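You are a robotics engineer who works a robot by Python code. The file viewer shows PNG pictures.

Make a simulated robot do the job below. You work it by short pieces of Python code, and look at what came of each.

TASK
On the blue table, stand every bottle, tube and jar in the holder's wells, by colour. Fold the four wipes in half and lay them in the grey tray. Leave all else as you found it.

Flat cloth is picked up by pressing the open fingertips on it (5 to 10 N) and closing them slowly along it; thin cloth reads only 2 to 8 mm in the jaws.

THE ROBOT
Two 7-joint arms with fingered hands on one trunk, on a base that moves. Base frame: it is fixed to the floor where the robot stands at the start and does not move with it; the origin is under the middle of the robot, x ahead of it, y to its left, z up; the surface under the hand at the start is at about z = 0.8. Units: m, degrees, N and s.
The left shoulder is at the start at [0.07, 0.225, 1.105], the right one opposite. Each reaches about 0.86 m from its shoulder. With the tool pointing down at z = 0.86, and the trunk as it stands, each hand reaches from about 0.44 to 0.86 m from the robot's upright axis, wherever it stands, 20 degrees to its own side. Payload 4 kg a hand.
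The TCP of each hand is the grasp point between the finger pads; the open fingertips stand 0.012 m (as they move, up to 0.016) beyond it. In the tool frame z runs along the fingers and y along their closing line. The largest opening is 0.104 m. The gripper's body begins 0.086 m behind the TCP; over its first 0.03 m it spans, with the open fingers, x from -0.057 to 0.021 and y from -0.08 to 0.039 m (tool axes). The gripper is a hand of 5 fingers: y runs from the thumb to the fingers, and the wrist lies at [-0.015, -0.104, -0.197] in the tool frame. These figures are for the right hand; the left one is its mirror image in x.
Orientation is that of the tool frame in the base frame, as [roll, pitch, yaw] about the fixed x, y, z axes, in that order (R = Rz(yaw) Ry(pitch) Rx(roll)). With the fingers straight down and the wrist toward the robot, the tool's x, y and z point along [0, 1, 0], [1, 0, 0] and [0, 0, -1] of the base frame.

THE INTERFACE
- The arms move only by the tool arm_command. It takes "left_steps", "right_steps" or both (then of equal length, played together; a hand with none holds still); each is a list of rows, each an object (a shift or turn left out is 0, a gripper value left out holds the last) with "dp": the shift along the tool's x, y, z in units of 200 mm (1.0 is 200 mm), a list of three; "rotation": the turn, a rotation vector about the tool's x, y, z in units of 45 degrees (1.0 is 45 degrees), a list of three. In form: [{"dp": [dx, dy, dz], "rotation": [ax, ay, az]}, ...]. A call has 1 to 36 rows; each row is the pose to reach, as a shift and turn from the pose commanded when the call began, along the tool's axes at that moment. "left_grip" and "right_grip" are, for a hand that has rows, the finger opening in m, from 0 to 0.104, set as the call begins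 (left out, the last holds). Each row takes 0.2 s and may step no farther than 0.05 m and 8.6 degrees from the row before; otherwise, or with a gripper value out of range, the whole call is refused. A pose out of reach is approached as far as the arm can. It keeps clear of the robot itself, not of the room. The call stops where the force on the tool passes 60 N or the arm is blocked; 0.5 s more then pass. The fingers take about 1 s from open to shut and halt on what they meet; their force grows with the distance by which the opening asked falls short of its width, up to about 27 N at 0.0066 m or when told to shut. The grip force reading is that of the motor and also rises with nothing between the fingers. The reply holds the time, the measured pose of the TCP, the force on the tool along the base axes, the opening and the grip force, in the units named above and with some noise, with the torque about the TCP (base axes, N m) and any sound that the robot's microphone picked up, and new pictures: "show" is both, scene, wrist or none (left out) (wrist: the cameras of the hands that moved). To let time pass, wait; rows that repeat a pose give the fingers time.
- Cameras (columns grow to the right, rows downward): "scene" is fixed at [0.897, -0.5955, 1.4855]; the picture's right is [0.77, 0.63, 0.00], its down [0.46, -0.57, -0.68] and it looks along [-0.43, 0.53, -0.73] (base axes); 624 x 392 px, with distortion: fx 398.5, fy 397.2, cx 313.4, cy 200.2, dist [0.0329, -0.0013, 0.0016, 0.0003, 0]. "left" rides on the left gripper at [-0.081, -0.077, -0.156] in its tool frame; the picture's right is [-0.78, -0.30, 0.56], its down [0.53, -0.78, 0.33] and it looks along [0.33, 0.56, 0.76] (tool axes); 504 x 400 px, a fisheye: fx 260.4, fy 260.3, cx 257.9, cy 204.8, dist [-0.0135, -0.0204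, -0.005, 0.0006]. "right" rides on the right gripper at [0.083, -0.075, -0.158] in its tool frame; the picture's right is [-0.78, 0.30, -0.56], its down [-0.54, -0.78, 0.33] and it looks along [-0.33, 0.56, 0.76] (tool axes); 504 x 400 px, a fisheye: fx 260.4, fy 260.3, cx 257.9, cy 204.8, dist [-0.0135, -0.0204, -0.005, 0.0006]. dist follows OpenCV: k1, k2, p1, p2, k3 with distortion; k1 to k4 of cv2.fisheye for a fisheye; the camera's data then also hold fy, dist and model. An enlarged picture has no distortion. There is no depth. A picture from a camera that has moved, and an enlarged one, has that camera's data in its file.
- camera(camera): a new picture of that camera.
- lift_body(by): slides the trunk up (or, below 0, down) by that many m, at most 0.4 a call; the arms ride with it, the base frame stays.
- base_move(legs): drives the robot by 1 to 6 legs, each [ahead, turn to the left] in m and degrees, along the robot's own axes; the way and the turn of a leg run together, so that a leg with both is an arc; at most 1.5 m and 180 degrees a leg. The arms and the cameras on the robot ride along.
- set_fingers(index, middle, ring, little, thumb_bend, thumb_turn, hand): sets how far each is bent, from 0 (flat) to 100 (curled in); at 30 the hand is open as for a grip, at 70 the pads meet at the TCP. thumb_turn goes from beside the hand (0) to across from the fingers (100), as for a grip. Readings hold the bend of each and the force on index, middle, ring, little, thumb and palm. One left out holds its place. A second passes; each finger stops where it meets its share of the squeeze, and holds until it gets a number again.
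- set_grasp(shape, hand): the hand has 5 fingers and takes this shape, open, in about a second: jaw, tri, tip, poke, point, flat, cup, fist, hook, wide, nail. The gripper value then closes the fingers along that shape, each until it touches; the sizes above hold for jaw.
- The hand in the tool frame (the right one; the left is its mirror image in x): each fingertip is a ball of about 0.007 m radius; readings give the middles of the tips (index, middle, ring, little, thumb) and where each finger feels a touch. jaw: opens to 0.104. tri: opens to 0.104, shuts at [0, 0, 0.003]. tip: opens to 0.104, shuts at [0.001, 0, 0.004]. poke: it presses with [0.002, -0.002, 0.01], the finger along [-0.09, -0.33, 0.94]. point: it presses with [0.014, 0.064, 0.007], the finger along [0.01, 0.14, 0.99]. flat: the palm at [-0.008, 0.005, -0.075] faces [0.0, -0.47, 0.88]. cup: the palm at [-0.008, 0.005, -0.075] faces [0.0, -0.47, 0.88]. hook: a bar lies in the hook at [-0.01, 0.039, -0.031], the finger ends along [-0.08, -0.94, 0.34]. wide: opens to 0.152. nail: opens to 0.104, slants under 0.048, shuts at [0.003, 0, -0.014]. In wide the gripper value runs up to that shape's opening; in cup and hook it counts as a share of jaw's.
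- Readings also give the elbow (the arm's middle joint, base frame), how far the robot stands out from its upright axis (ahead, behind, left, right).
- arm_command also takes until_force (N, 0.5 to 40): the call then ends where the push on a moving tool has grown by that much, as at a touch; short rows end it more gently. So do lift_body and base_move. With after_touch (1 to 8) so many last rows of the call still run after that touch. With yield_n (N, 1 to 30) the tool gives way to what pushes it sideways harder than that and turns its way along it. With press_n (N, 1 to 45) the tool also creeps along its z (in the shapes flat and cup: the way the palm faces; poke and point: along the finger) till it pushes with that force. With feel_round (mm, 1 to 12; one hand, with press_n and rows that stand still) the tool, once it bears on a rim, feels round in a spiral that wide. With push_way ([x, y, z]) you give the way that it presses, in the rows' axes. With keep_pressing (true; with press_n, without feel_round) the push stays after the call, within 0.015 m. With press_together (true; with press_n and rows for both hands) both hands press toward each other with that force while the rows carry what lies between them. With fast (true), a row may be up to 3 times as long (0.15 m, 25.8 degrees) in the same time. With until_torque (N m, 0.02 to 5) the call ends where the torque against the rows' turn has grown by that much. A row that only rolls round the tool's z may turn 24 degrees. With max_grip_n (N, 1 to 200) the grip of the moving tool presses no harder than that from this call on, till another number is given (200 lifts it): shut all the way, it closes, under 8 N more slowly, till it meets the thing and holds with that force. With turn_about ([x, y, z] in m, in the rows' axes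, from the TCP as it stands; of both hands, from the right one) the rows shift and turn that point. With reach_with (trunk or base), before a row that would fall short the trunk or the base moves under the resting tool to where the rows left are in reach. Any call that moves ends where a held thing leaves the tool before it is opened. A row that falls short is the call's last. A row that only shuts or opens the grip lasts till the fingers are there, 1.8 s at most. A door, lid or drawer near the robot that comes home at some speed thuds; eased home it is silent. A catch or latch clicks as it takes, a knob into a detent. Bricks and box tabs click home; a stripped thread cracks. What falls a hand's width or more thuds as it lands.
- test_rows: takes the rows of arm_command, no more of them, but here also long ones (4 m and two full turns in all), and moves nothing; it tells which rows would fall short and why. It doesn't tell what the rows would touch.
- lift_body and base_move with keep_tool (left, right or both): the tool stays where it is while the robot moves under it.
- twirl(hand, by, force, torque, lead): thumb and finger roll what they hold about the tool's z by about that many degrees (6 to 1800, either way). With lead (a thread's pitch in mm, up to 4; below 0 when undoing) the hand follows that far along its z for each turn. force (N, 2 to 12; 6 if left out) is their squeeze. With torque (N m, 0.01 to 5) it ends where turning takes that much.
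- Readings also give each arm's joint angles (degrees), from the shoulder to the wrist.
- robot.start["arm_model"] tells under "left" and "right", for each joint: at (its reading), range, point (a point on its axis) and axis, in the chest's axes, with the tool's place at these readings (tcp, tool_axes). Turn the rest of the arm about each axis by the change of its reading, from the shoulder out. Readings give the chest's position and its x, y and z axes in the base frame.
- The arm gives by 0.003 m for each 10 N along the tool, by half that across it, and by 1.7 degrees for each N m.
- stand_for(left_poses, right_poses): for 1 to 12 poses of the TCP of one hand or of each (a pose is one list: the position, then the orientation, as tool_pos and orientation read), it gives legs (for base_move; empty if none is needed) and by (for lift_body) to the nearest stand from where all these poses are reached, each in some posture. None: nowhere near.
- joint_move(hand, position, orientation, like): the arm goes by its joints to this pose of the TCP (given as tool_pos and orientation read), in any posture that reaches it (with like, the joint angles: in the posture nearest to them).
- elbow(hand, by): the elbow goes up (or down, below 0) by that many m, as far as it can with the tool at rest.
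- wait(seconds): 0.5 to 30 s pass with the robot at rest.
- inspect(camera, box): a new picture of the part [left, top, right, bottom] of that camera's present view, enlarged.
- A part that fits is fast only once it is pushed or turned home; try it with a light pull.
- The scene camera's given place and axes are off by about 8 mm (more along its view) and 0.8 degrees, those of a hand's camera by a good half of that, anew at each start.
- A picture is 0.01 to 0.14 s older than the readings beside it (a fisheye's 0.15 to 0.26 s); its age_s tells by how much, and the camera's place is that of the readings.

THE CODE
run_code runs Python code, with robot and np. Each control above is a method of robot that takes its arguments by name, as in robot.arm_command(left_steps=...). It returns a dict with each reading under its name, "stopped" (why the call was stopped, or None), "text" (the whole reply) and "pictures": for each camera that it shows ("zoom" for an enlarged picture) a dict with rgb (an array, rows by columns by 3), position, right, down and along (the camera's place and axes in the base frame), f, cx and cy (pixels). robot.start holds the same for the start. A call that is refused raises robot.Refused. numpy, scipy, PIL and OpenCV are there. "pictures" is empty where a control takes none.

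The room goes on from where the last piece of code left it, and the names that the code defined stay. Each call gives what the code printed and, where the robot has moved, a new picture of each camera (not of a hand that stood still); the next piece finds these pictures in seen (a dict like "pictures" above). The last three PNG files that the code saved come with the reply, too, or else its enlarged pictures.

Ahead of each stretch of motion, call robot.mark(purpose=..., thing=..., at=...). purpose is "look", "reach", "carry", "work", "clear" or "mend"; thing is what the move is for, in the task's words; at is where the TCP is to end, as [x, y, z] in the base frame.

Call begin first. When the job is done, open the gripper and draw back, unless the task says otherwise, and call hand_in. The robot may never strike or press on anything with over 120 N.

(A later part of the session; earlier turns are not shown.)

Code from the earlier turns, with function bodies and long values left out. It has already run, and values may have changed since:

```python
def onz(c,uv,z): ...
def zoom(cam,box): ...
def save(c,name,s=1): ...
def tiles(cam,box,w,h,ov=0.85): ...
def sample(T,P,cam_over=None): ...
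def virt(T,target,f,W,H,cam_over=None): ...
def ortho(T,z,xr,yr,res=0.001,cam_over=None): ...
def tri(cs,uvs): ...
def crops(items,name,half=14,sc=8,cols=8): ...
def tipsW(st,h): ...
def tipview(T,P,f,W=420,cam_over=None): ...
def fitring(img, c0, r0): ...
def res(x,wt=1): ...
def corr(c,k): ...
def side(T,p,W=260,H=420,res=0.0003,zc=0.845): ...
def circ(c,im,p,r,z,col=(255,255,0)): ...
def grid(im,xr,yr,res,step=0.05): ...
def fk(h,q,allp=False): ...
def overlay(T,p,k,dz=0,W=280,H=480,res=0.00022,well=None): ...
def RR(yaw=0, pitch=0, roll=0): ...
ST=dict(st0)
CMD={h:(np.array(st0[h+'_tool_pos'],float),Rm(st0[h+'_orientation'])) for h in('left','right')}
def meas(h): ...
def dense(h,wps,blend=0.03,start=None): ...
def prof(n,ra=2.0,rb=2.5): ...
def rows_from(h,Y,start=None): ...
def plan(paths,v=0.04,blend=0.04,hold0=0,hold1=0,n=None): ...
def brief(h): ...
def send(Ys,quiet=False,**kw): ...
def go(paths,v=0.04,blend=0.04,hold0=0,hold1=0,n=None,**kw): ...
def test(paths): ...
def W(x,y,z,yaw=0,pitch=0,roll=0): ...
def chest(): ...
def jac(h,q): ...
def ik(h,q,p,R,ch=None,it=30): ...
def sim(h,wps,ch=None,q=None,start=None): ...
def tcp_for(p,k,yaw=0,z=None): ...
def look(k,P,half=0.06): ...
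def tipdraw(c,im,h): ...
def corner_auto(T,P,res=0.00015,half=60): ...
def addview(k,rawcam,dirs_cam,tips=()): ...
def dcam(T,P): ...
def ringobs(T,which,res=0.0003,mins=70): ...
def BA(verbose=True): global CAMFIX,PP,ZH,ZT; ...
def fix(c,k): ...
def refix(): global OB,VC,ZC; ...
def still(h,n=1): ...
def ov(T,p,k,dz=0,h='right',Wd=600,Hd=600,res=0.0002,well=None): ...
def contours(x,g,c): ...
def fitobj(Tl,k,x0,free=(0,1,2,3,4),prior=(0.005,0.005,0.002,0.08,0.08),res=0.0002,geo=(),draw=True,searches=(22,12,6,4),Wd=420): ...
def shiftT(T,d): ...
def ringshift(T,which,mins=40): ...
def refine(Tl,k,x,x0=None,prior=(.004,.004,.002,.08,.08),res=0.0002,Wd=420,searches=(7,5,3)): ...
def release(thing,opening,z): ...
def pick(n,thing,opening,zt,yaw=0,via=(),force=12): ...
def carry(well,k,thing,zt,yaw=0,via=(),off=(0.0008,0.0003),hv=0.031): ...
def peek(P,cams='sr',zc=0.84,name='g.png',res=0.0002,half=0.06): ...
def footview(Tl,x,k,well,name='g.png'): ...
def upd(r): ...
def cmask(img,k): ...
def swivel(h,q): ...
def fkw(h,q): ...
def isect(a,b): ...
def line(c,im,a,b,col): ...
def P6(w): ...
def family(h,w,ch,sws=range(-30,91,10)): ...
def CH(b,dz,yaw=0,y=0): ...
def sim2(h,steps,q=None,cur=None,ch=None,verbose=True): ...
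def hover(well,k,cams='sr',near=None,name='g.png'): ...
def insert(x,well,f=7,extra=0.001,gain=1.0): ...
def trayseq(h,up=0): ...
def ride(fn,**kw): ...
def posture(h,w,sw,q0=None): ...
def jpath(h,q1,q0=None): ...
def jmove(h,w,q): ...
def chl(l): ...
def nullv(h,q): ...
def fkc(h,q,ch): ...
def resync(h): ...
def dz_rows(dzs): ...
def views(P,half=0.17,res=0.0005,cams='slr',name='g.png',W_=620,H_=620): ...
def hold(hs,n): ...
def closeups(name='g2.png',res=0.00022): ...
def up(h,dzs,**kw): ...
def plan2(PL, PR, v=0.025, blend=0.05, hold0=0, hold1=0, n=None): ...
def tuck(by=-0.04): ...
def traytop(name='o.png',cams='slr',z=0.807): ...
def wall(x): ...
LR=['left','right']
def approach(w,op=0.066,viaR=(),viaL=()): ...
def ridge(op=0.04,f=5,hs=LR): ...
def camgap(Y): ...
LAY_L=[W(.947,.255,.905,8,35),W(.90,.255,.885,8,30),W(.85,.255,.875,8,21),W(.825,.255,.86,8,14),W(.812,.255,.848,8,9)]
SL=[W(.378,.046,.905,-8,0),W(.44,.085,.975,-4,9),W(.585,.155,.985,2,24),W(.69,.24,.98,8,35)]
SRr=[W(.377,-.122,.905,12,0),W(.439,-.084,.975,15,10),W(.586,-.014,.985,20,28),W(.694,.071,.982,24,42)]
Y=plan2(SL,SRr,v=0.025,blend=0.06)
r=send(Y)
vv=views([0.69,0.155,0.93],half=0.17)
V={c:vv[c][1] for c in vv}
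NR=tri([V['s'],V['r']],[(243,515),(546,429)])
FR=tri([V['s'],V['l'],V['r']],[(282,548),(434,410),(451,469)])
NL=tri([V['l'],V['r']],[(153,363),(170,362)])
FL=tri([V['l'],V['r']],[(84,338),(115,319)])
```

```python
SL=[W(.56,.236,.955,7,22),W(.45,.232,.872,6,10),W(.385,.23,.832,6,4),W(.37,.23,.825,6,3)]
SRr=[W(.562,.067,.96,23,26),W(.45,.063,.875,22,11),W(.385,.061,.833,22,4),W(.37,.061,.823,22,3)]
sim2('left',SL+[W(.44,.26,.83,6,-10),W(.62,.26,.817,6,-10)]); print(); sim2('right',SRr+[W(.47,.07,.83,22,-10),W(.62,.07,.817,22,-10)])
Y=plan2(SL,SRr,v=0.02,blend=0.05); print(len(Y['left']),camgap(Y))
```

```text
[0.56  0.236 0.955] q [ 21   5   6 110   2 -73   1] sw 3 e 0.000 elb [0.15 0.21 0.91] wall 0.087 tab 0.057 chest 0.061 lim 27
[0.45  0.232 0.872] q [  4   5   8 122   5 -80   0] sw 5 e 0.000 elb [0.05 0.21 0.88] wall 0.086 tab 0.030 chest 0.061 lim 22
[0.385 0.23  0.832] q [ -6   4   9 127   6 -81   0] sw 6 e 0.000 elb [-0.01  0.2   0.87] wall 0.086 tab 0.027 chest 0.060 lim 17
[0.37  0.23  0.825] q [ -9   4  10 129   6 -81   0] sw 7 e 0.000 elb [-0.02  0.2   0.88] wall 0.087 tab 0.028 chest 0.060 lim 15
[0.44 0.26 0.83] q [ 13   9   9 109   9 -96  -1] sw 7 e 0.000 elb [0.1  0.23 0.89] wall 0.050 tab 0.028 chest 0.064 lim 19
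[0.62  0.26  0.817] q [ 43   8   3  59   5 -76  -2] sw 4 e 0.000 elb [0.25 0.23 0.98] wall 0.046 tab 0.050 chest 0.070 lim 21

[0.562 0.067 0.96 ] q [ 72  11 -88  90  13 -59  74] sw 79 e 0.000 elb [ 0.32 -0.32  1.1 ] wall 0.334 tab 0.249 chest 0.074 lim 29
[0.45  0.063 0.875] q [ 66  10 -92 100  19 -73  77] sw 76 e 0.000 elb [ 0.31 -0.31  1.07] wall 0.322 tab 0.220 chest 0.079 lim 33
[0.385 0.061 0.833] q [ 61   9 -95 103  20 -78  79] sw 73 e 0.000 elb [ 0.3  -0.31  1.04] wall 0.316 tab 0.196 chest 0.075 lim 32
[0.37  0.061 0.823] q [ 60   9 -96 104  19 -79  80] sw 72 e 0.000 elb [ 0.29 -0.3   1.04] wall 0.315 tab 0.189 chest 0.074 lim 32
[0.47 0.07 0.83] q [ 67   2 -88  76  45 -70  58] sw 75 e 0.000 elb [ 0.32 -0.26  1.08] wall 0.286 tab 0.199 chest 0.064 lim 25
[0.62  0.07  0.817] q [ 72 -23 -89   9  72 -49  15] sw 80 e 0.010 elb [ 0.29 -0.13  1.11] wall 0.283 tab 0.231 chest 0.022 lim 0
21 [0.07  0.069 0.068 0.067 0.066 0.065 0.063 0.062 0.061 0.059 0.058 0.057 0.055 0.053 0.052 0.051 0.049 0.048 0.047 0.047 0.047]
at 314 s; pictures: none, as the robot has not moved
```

```python
SL=[W(.535,.165,.955,2,22),W(.425,.155,.872,0,10),W(.36,.153,.832,0,4),W(.345,.153,.825,0,3)]
SRr=[W(.537,-.004,.96,19,26),W(.425,-.014,.875,17,11),W(.36,-.016,.833,17,4),W(.345,-.016,.823,17,3)]
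sim2('left',SL+[W(.40,.19,.83,0,-8),W(.58,.19,.817,0,-8)]); print(); sim2('right',SRr+[W(.44,-.005,.83,17,-8),W(.585,-.005,.817,17,-8)])
Y=plan2(SL,SRr,v=0.02,blend=0.05); print(len(Y['left']),camgap(Y))
```

```text
[0.535 0.165 0.955] q [ 18   0   0 117  -2 -75   1] sw -0 e 0.000 elb [0.13 0.17 0.9 ] wall 0.095 tab 0.048 chest 0.050 lim 23
[0.425 0.155 0.872] q [  0   0  -1 127  -1 -81   1] sw -0 e 0.000 elb [0.03 0.17 0.87] wall 0.139 tab 0.026 chest 0.049 lim 17
[0.36  0.153 0.832] q [-11   0  -2 132  -1 -81   1] sw -1 e 0.000 elb [-0.03  0.17  0.88] wall 0.142 tab 0.025 chest 0.049 lim 12
[0.345 0.153 0.825] q [-13   0  -2 133  -1 -80   1] sw -1 e 0.000 elb [-0.05  0.17  0.88] wall 0.144 tab 0.030 chest 0.049 lim 11
[0.4  0.19 0.83] q [  5   3   3 120   5 -96  -1] sw 3 e 0.000 elb [0.06 0.2  0.88] wall 0.113 tab 0.026 chest 0.053 lim 15
[0.58  0.19  0.817] q [ 33   3   1  77   3 -81  -2] sw 2 e 0.000 elb [0.21 0.19 0.94] wall 0.109 tab 0.034 chest 0.057 lim 20

[ 0.537 -0.004  0.96 ] q [ 70  22 -87 104  11 -66  76] sw 78 e 0.000 elb [ 0.31 -0.38  1.1 ] wall 0.350 tab 0.246 chest 0.076 lim 30
[ 0.425 -0.014  0.875] q [ 63  22 -91 114  15 -79  80] sw 75 e 0.000 elb [ 0.29 -0.38  1.06] wall 0.388 tab 0.212 chest 0.098 lim 30
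[ 0.36  -0.016  0.833] q [ 58  21 -95 117  15 -84  83] sw 72 e 0.000 elb [ 0.28 -0.37  1.03] wall 0.385 tab 0.186 chest 0.094 lim 27
[ 0.345 -0.016  0.823] q [ 56  21 -96 118  14 -85  84] sw 71 e 0.000 elb [ 0.27 -0.37  1.03] wall 0.384 tab 0.179 chest 0.093 lim 26
[ 0.44  -0.005  0.83 ] q [ 64  16 -88  96  38 -75  68] sw 75 e 0.000 elb [ 0.3  -0.34  1.06] wall 0.359 tab 0.189 chest 0.087 lim 31
[ 0.585 -0.005  0.817] q [ 68   3 -84  56  50 -59  43] sw 76 e 0.000 elb [ 0.32 -0.27  1.08] wall 0.356 tab 0.218 chest 0.068 lim 26
23 [0.07  0.069 0.067 0.066 0.064 0.063 0.061 0.06  0.058 0.056 0.055 0.053 0.051 0.05  0.048 0.046 0.044 0.043 0.041 0.04  0.039 0.038 0.038]
at 314 s; pictures: none, as the robot has not moved
```

```python
robot.mark(purpose='mend',thing='yellow wipe',at=[0.345,0.07,0.825])
Y=plan2(SL,SRr,v=0.02,blend=0.05)
r=send(Y)
assert not r['stopped']
Y=plan2([W(.348,.153,.845,0,0),W(.375,.16,.862,0,-5)],[W(.348,-.016,.843,17,0),W(.378,-.013,.86,17,-5)],v=0.02,hold0=1,blend=0.02)
r=send(Y,left_grip=0.03,right_grip=0.03)
vv=views([0.41,0.07,0.80],half=0.19)
xr,yr=(0.29,0.54),(-0.09,0.23)
save(np.hstack([grid(ortho(vv[c][0],0.802,xr,yr,0.0005),xr,yr,0.0005) for c in 'slr']),'o.png')
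```

```text
left p [0.3449 0.1527 0.8194] err mm [-0.1 -0.3 -5.6] rot err [-0.4 -0.9 -0.1] F [0.9, 2.3, -0.5] open 0.0007 gf 24.9 ff [0.1, 0.0, 0.0, 0.0, 0.0, 0.0] elbow [-0.045, 0.26, 0.889]
right p [ 0.3444 -0.0162  0.8228] err mm [-0.6 -0.2 -0.2] rot err [ 0.15 -0.48  0.4 ] F [1.3, 0.3, 0.1] open 0.0 gf 25.1 ff [0.0, 0.1, 0.0, 0.0, 0.0, 0.0] elbow [0.271, -0.374, 1.025]
  >> ["left joints allow a turn about the tool's z of: [270.0, -40.0]", "right joints allow a turn about the tool's z of: [40.0, -70.0]"]
left p [0.3739 0.1601 0.857 ] err mm [-1.1  0.1 -5. ] rot err [-0.3 -0.7 -0.1] F [0.0, 2.4, -1.5] open 0.0317 gf 0.0 ff [0.1, 0.1, 0.0, 0.0, 0.1, 0.0] elbow [0.042, 0.257, 0.885]
right p [ 0.3776 -0.0131  0.8601] err mm [-0.4 -0.1  0.1] rot err [ 0.18 -0.57  0.3 ] F [0.9, -0.2, -0.1] open 0.0304 gf 0.0 ff [0.0, 0.1, 0.0, 0.0, 0.0, 0.0] elbow [0.293, -0.364, 1.056]
  >> ["left joints allow a turn about the tool's z of: [230.0, -60.0]", "right joints allow a turn about the tool's z of: [100.0, -230.0]"]
at 322 s; pictures: scene, right, left, g.png, o.png
```

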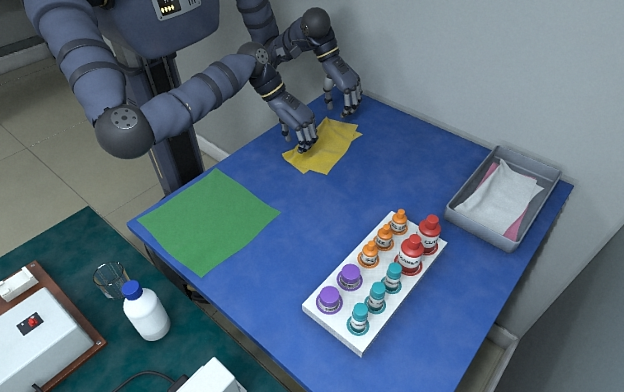

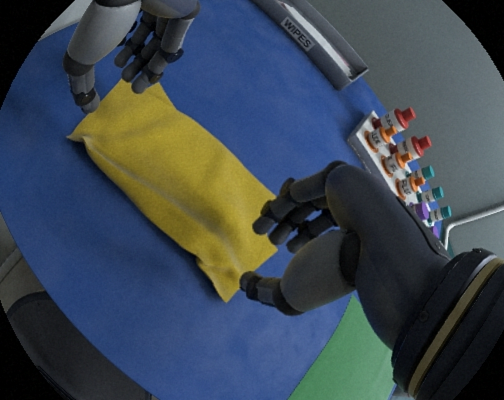

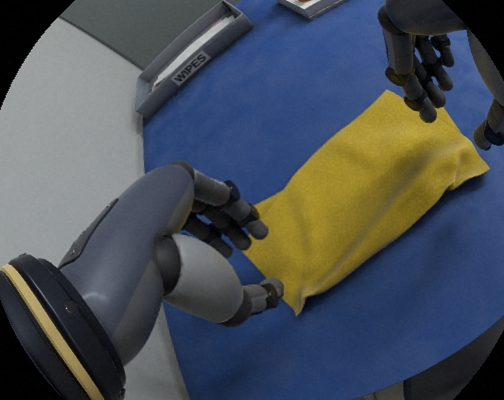

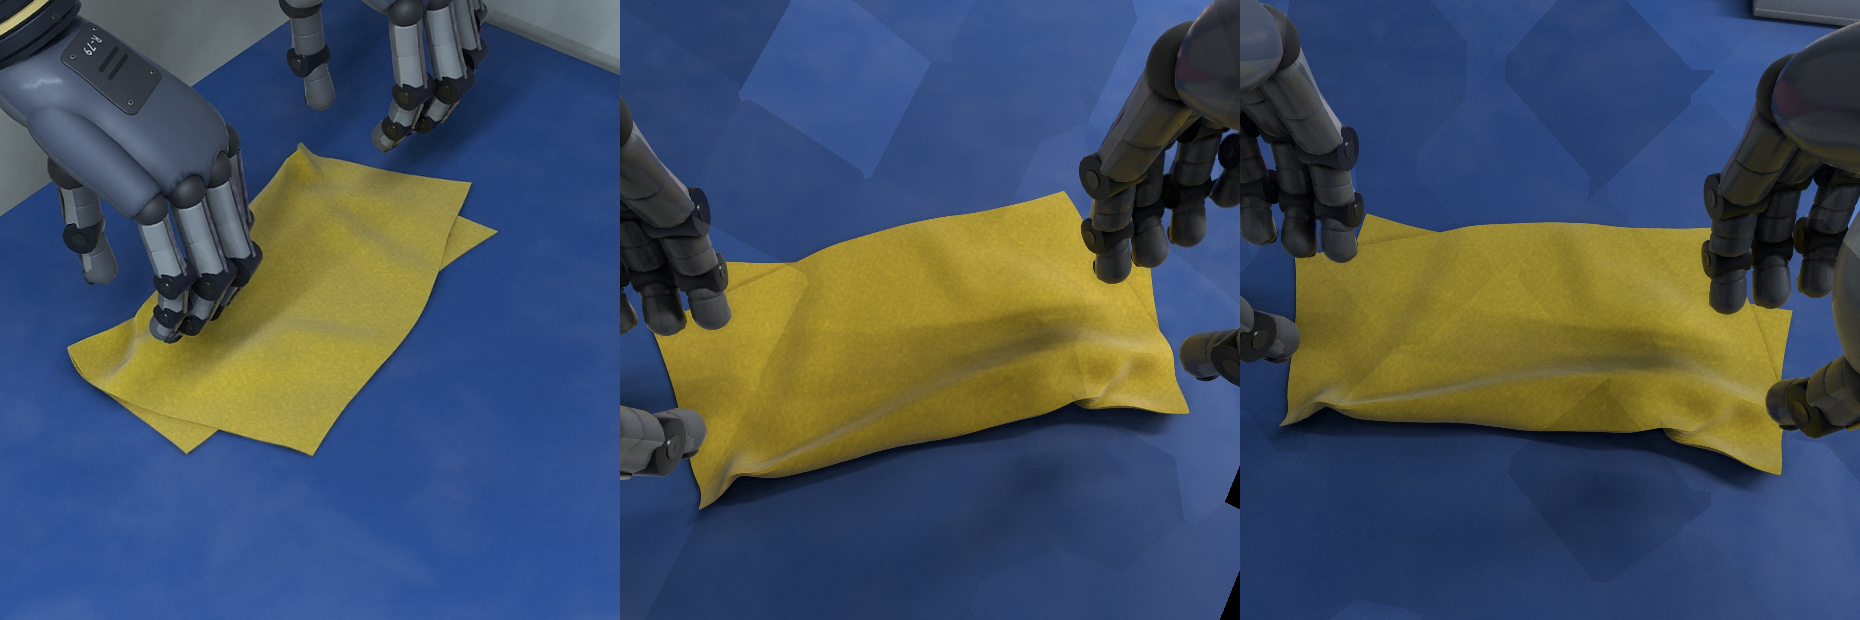

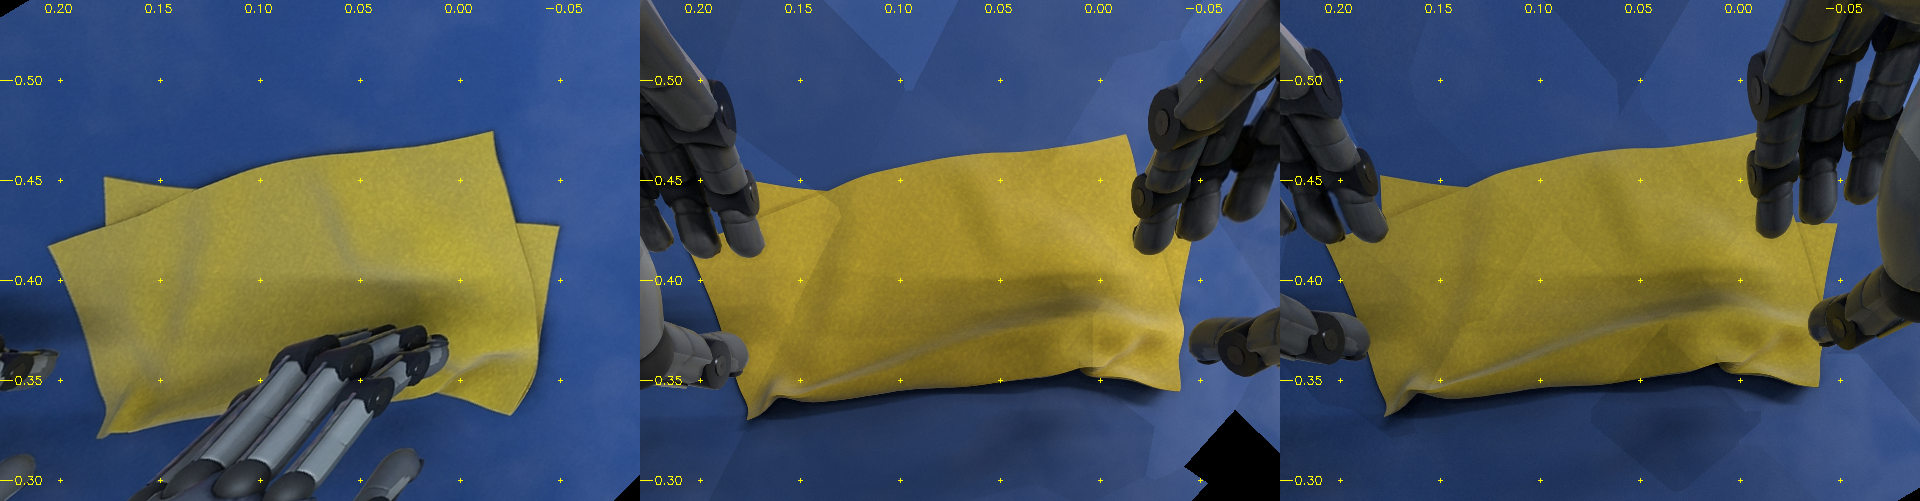

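```python
for h in LR: resync(h)
def tipW(h,x,y,zb,yaw,pitch,roll=0,ty=0.0225):
    R=RR(yaw,pitch,roll); t=np.array([0.006 if h=='right' else -0.006,ty,0.004]); p=np.array([x,y,zb+0.0075])-R@t; return (p,R)
robot.mark(purpose='mend',thing='yellow wipe',at=[0.45,0.10,0.816])
PL=[tipW('left',.408,.191,.812,2,-10,6),tipW('left',.408,.191,.8012,2,-10,6)]
PR=[tipW('right',.457,.012,.814,18,-9),tipW('right',.457,.012,.8012,18,-9)]
print(PL[-1][0],PR[-1][0])
Y=plan2(PL,PR,v=0.02,blend=0.015); print(len(Y['left']),camgap(Y))
r=send(Y)
r=send(hold(LR,2),press_n=4)
for h in LR: resync(h)
closeups()
```

```text
[0.3865 0.1958 0.8171] [ 0.4383 -0.0004  0.8162]
7 [0.034 0.032 0.033 0.038 0.043 0.044 0.044]
left p [0.3874 0.1961 0.8171] err mm [ 0.9  0.3 -0. ] rot err [-0.5  -0.76 -0.23] F [0.9, 2.4, -0.8] open 0.0317 gf 0.0 ff [0.1, 0.0, 0.0, 0.0, 0.0, 0.0] elbow [0.051, 0.271, 0.89]
right p [ 0.4382 -0.0003  0.8161] err mm [-0.1  0.1 -0.1] rot err [ 0.28 -0.22  0.4 ] F [1.1, 1.3, 0.0] open 0.0304 gf 0.2 ff [0.1, 0.1, 0.1, 0.0, 0.0, 0.0] elbow [0.298, -0.339, 1.052]
  >> ["left joints allow a turn about the tool's z of: [220.0, -70.0]", "right joints allow a turn about the tool's z of: [100.0, -130.0]"]
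left p [0.3875 0.1959 0.8158] err mm [ 1.   0.1 -1.3] rot err [-0.49 -1.26 -0.18] F [2.3, 1.8, 4.3] open 0.032 gf 0.1 ff [1.6, 0.0, 0.0, 0.0, 0.0, 0.0] elbow [0.048, 0.271, 0.89]
right p [ 0.438  -0.0002  0.815 ] err mm [-0.3  0.2 -1.2] rot err [ 0.47 -0.48  0.4 ] F [2.1, 2.0, 3.9] open 0.0304 gf 0.0 ff [0.1, 0.0, 0.0, 0.0, 0.0, 0.0] elbow [0.297, -0.339, 1.051]
  >> ["left joints allow a turn about the tool's z of: [220.0, -70.0]", "right joints allow a turn about the tool's z of: [100.0, -130.0]"]
at 325 s; pictures: scene, right, left, g2.png
```

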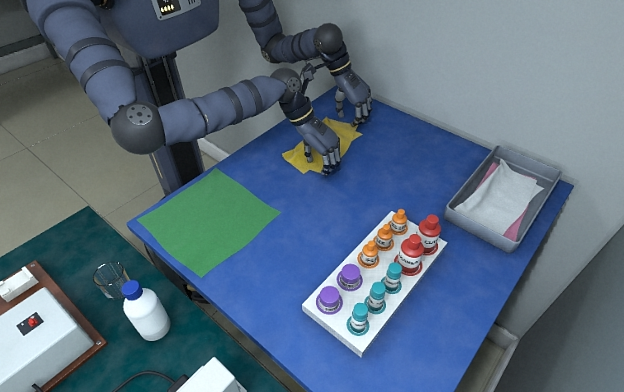

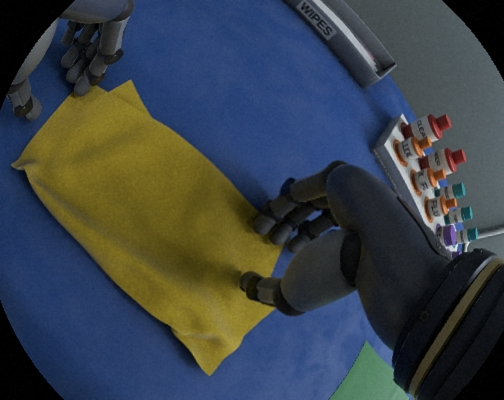

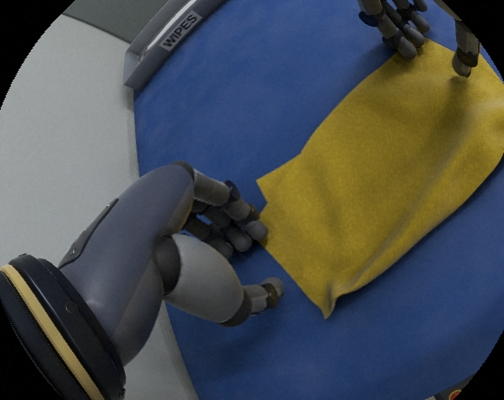

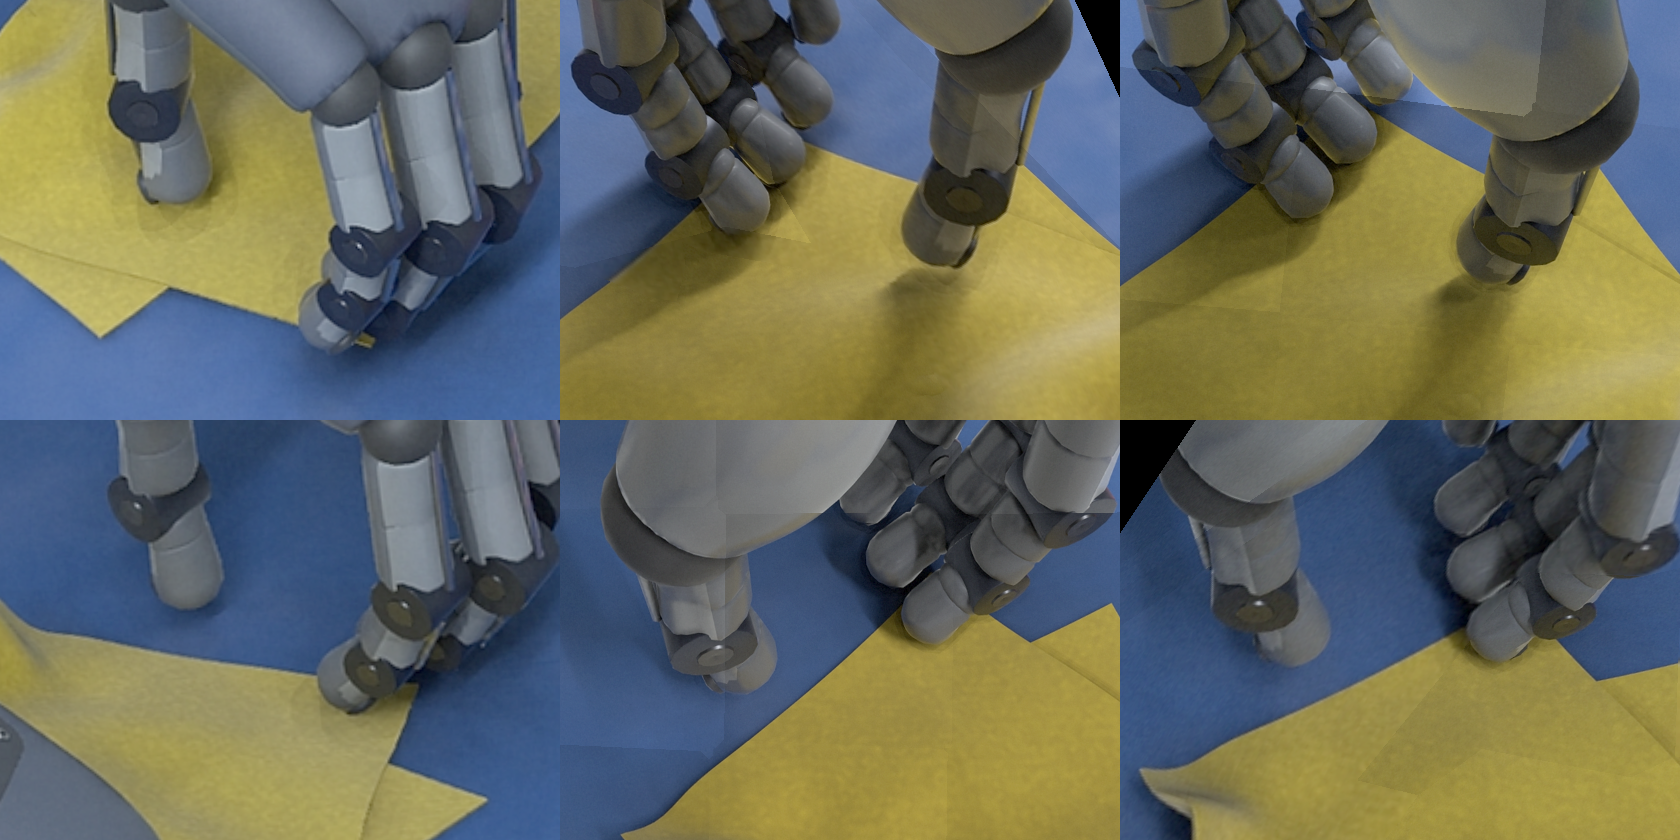

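```python
robot.mark(purpose='mend',thing='yellow wipe',at=[0.475,0.10,0.816])
def sh(h,dx,dy,dz=0): return (CMD[h][0]+[dx,dy,dz],CMD[h][1])
Y=plan2([sh('left',.066,.003)],[sh('right',.060,.002)],v=0.011); print(len(Y['left']))
r=send(Y,press_n=4)
for h in LR: resync(h)
vv=views([0.44,0.08,0.80],half=0.19)
xr,yr=(0.32,0.58),(-0.09,0.23)
save(np.hstack([grid(ortho(vv[c][0],0.802,xr,yr,0.0005),xr,yr,0.0005) for c in 'slr']),'o.png')
```

```text
9
left p [0.4492 0.1987 0.8154] err mm [-4.3 -0.2 -0.4] rot err [-0.49 -1.16 -0.27] F [-5.8, 3.4, 8.7] open 0.0317 gf 0.0 ff [2.7, 0.0, 0.0, 0.0, 0.1, 0.0] elbow [0.104, 0.263, 0.9]
right p [0.4936 0.0028 0.8152] err mm [-4.4  1.   0.2] rot err [ 0.6  -0.54  0.5 ] F [-2.7, -0.2, 5.4] open 0.03 gf 0.0 ff [0.1, 0.0, 0.0, 0.1, 0.0, 0.0] elbow [0.305, -0.318, 1.058]
  >> ["left joints allow a turn about the tool's z of: [200.0, -80.0]", "right joints allow a turn about the tool's z of: [80.0, -90.0]"]
at 327 s; pictures: scene, right, left, g.png, o.png
```

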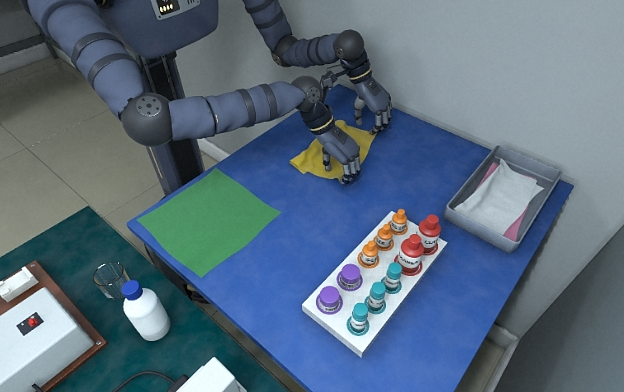

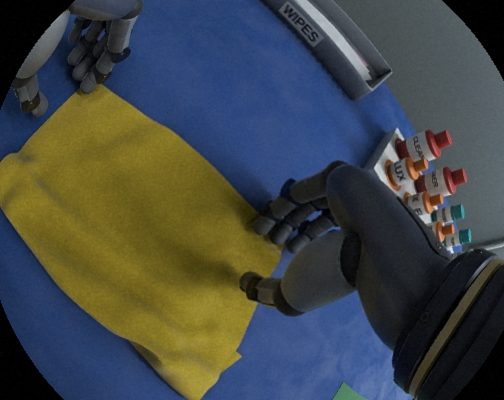

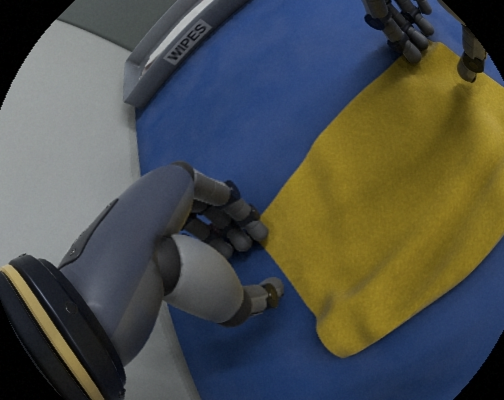

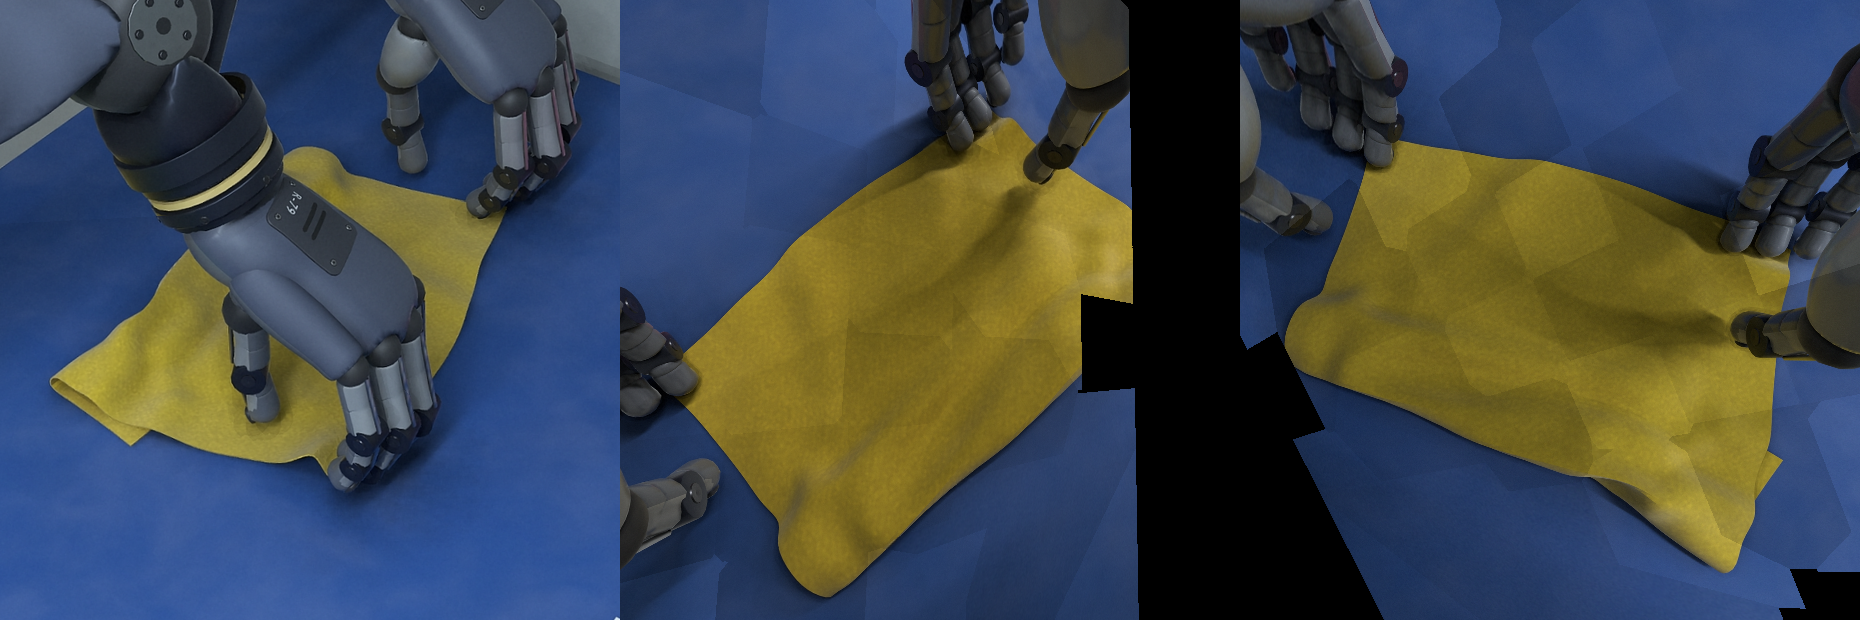

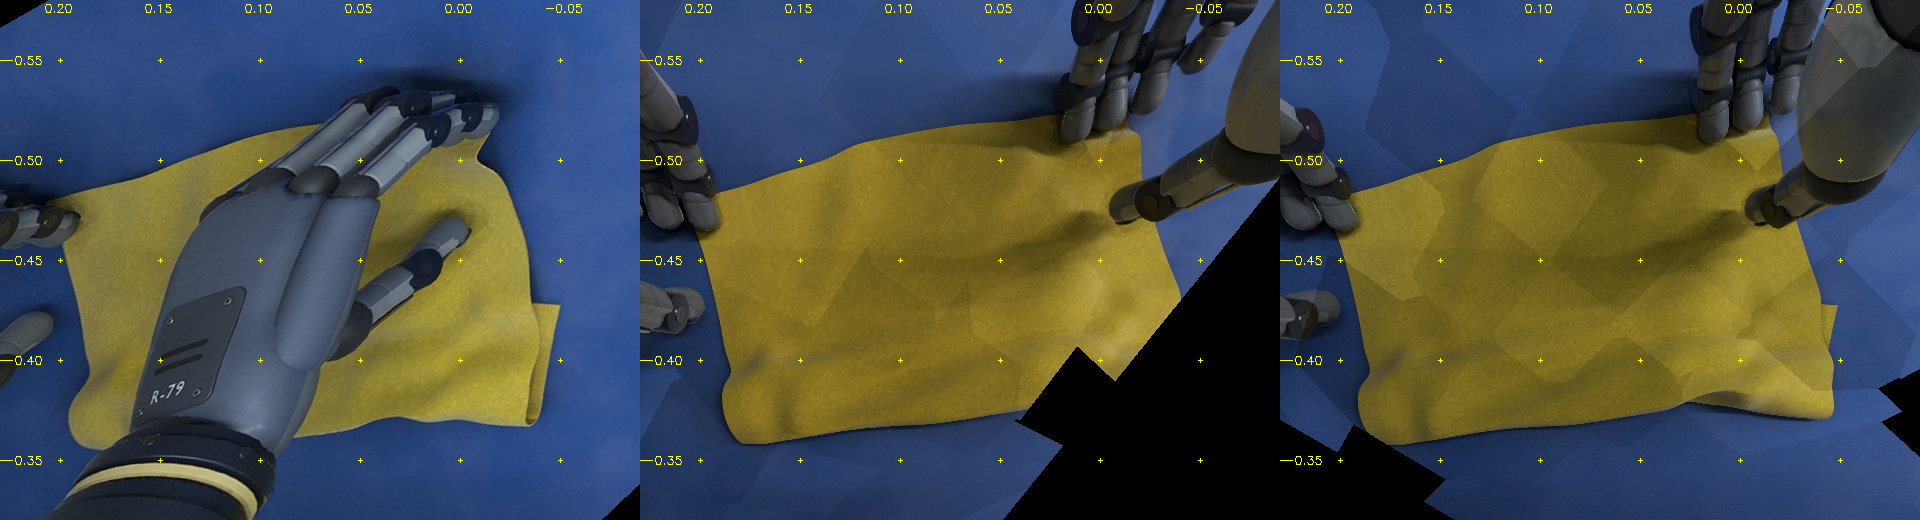

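```python
robot.mark(purpose='mend',thing='yellow wipe',at=[0.577,0.11,0.816])
Y=plan2([sh('left',.120,.010)],[sh('right',.090,.006)],v=0.013); print(len(Y['left']),camgap(Y))
r=send(Y,press_n=4.5)
for h in LR: resync(h)
vv=views([0.52,0.09,0.80],half=0.19)
xr,yr=(0.38,0.66),(-0.08,0.24)
save(np.hstack([grid(ortho(vv[c][0],0.802,xr,yr,0.0005),xr,yr,0.0005) for c in 'slr']),'o.png')
```

```text
12 [0.039 0.039 0.038 0.037 0.037 0.037 0.037 0.038 0.039 0.04  0.04  0.04 ]
left p [0.5692 0.2088 0.8159] err mm [0.  0.1 0.5] rot err [-0.59 -1.06 -0.26] F [-4.0, 1.3, 6.8] open 0.031 gf 0.0 ff [1.9, 0.1, 0.1, 0.0, 0.0, 0.1] elbow [0.203, 0.244, 0.945]
right p [0.584  0.0094 0.8152] err mm [0.4 0.6 0. ] rot err [ 0.6  -0.54  0.5 ] F [-3.6, 0.8, 7.3] open 0.0297 gf 0.1 ff [0.1, 0.1, 0.1, 0.0, 0.0, 0.0] elbow [0.314, -0.256, 1.074]
  >> ["left joints allow a turn about the tool's z of: [80.0, -100.0]", "right joints allow a turn about the tool's z of: [40.0, -50.0]"]
at 330 s; pictures: scene, right, left, g.png, o.png
```

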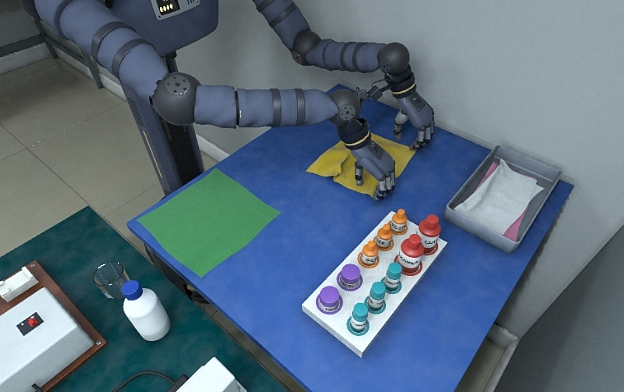

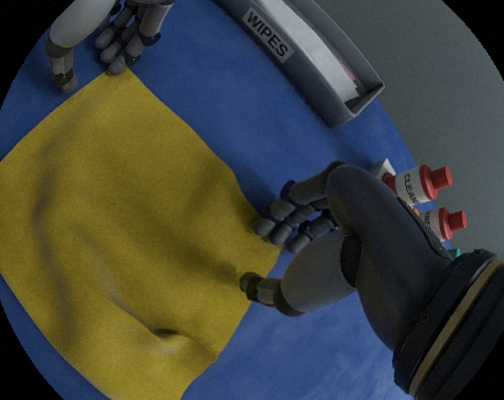

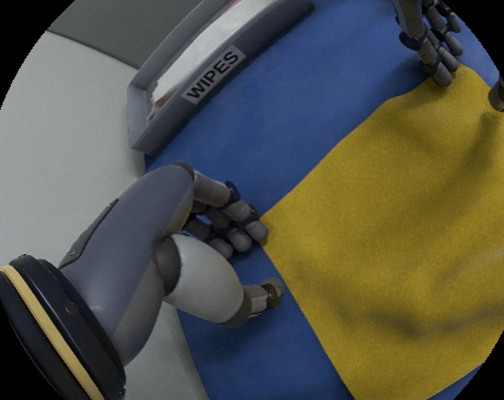

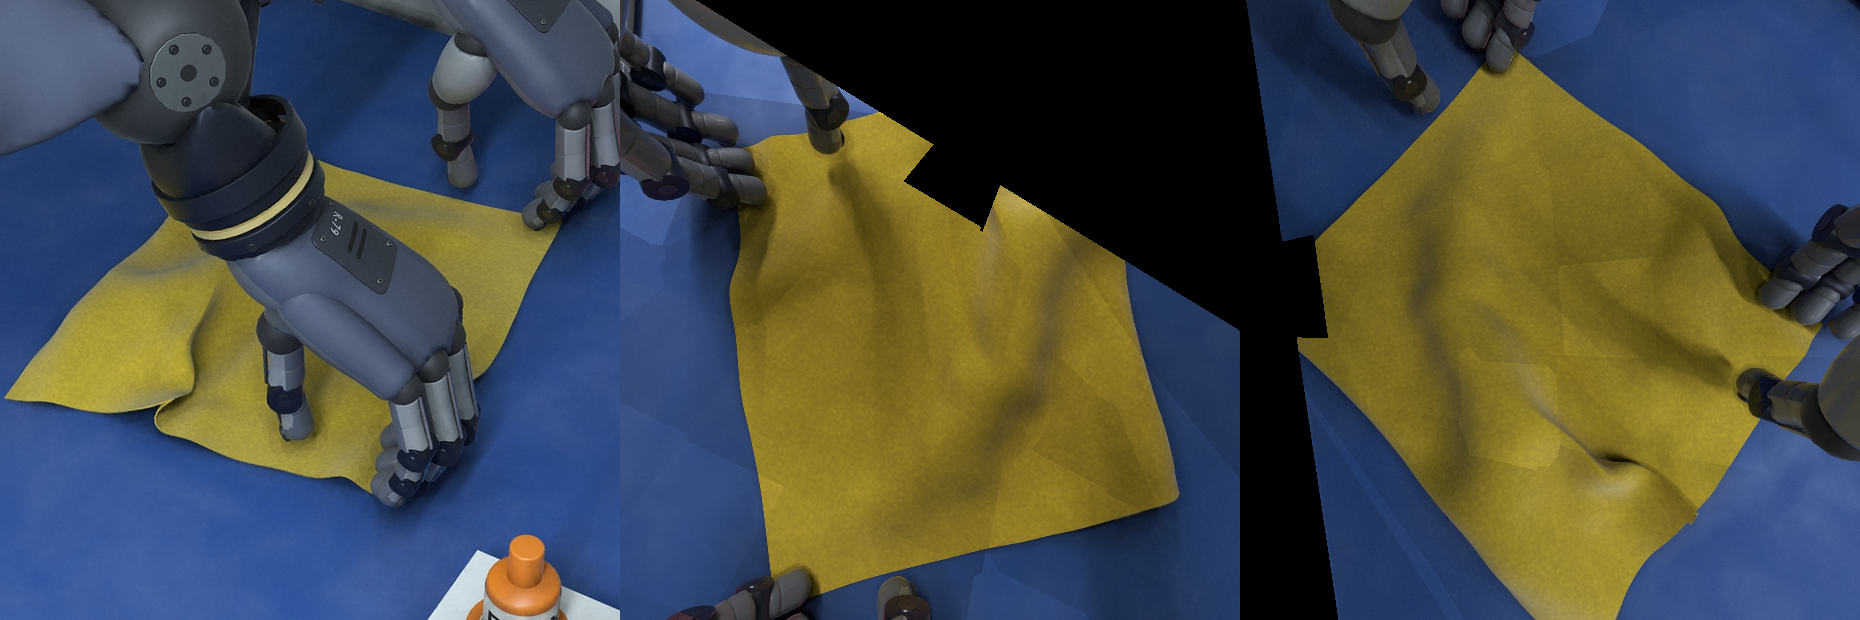

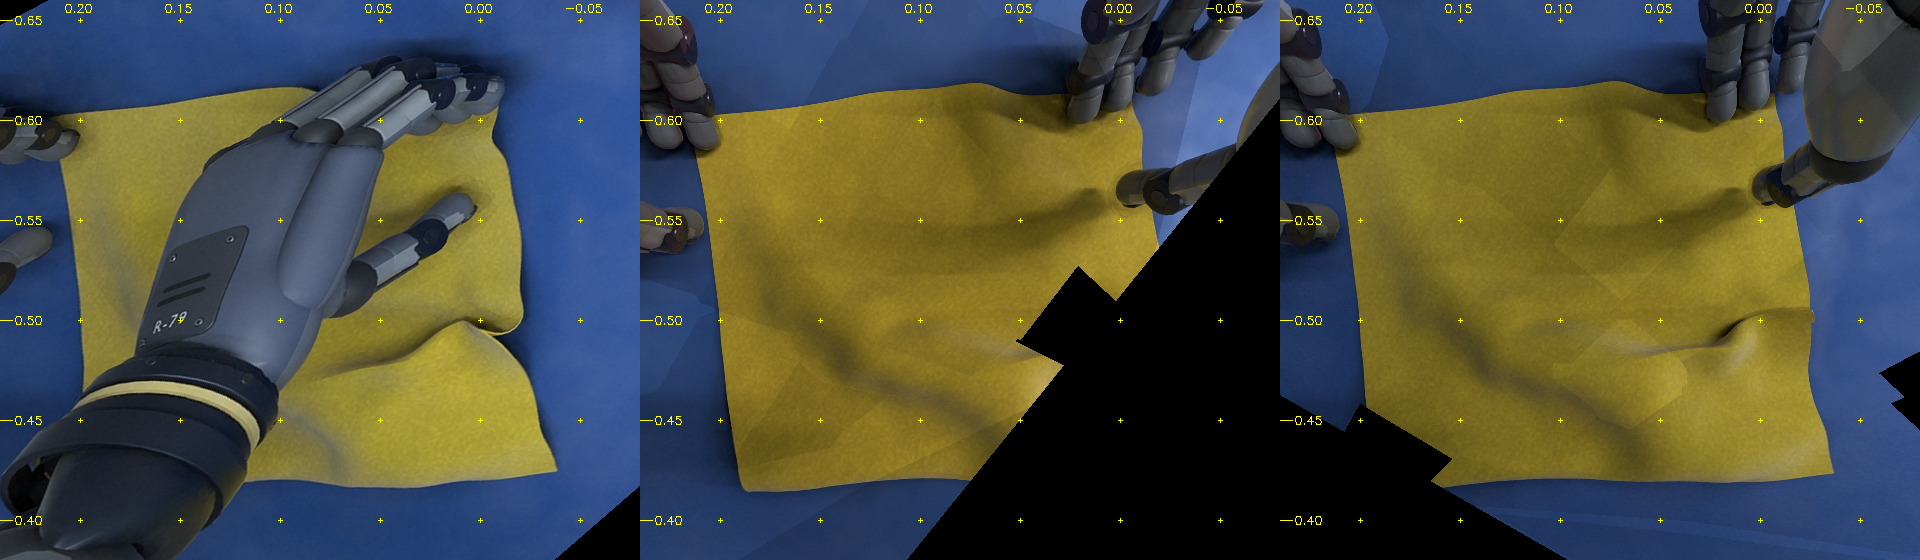

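```python
views([0.495,-0.01,0.805],half=0.05,res=0.00016,cams='sr',name='a.png',W_=700,H_=620)
views([0.44,-0.01,0.803],half=0.06,res=0.0002,cams='sr',name='b.png',W_=700,H_=620);
```

```text
at 330 s; pictures: a.png, b.png
```

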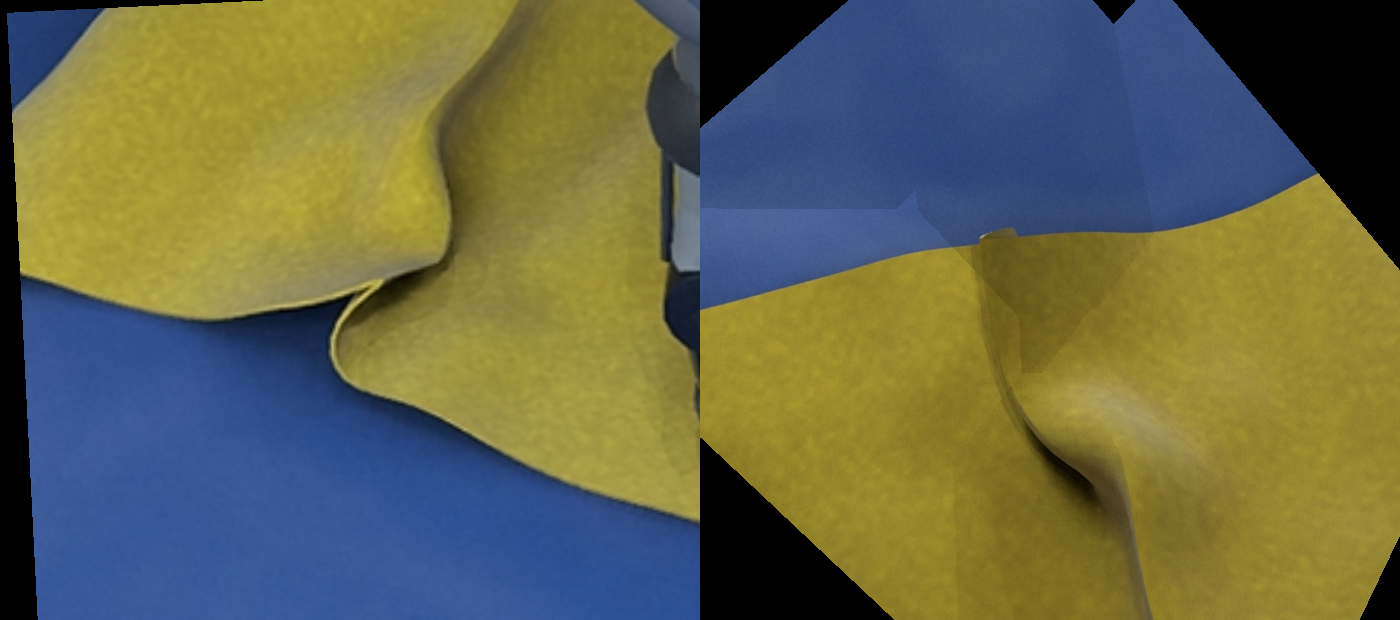

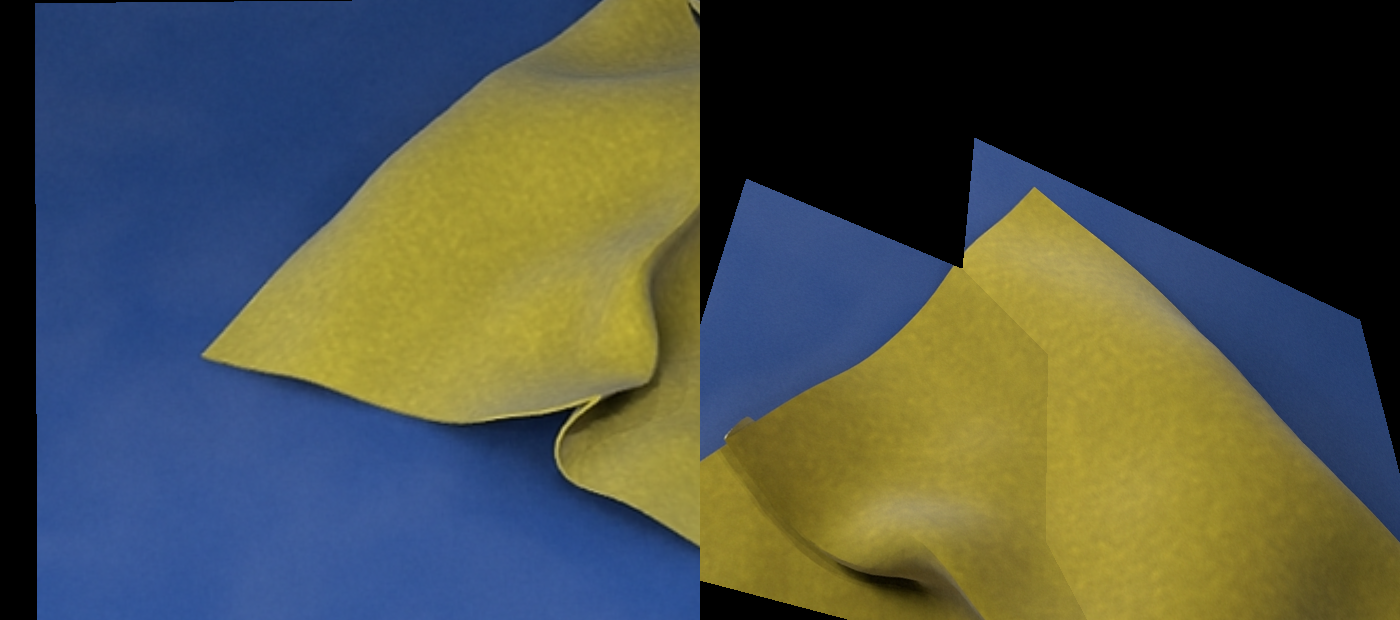

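```python
robot.mark(purpose='mend',thing='yellow wipe',at=[0.475,0.002,0.812])
PL=[W(.562,.206,.835,1,-8,4),W(.505,.178,.842,-3,-2),W(.49,.173,.835,-4,-1.2),W(.488,.173,.828,-4,-1.2)]
PR=[W(.578,.009,.838,17,-7),W(.51,.003,.848,13,-1),W(.496,.002,.838,13,-0.9),W(.496,.002,.8125,13,-0.9)]
Y=plan2(PL,PR,v=0.022,blend=0.02); print(len(Y['left']),camgap(Y))
r=send(Y,right_grip=0.042)
r=send(hold(['right'],2),press_n=6); resync('right')
d=CMD['right'][1][:,1]
r=send({'right':np.array([np.r_[CMD['right'][0]-d*s,0,0,0] for s in (0.011,0.021,0.021)])},right_grip=0.084,press_n=6); resync('right')
print(ST['right_fingertips'])
vv=views([0.50,0.09,0.80],half=0.19)
xr,yr=(0.36,0.64),(-0.08,0.24)
save(np.hstack([grid(ortho(vv[c][0],0.802,xr,yr,0.0005),xr,yr,0.0005) for c in 'slr']),'o.png')
closeups()
```

```text
9 [0.04  0.042 0.041 0.039 0.036 0.033 0.031 0.033 0.034]
left p [0.4897 0.1732 0.8222] err mm [ 1.7  0.2 -5.8] rot err [-0.17 -0.99 -0.1 ] F [2.1, 1.9, -0.5] open 0.0307 gf 0.0 ff [0.1, 0.0, 0.1, 0.0, 0.1, 0.0] elbow [0.108, 0.255, 0.899]
right p [0.4998 0.0005 0.8119] err mm [ 3.8 -1.5 -0.6] rot err [ 0.35 -0.64  0.3 ] F [0.0, -0.2, 9.7] open 0.0426 gf 0.1 ff [0.0, 0.1, 0.1, 0.1, 0.0, 0.0] elbow [0.295, -0.327, 1.043]
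  >> ["left joints allow a turn about the tool's z of: [190.0, -70.0]", "right joints allow a turn about the tool's z of: [80.0, -110.0]"]
right p [0.4995 0.0013 0.8121] err mm [ 3.5 -0.7 -0.4] rot err [ 0.38 -0.73  0.4 ] F [0.3, -1.0, 6.8] open 0.0413 gf 0.1 ff [0.3, 0.1, 0.1, 0.1, 0.1, 0.0] elbow [0.295, -0.327, 1.043]
  >> ["right joints allow a turn about the tool's z of: [80.0, -120.0]"]
right p [ 0.4792 -0.0036  0.8113] err mm [ 0.2 -0.2 -1.1] rot err [ 0.35 -0.64  0.4 ] F [0.9, 0.9, 8.1] open 0.0855 gf 22.4 ff [0.0, 0.0, 0.0, 0.1, 0.0, 0.0] elbow [0.289, -0.338, 1.037]
  >> ["right joints allow a turn about the tool's z of: [90.0, -130.0]"]
[[0.0063, 0.0467, 0.0037], [-0.0111, 0.0574, 0.0031], [-0.0275, 0.0457, -0.0001], [-0.0431, 0.0461, -0.0143], [-0.0001, -0.045, 0.0044]]
at 336 s; pictures: scene, right, left, g.png, o.png, g2.png
```

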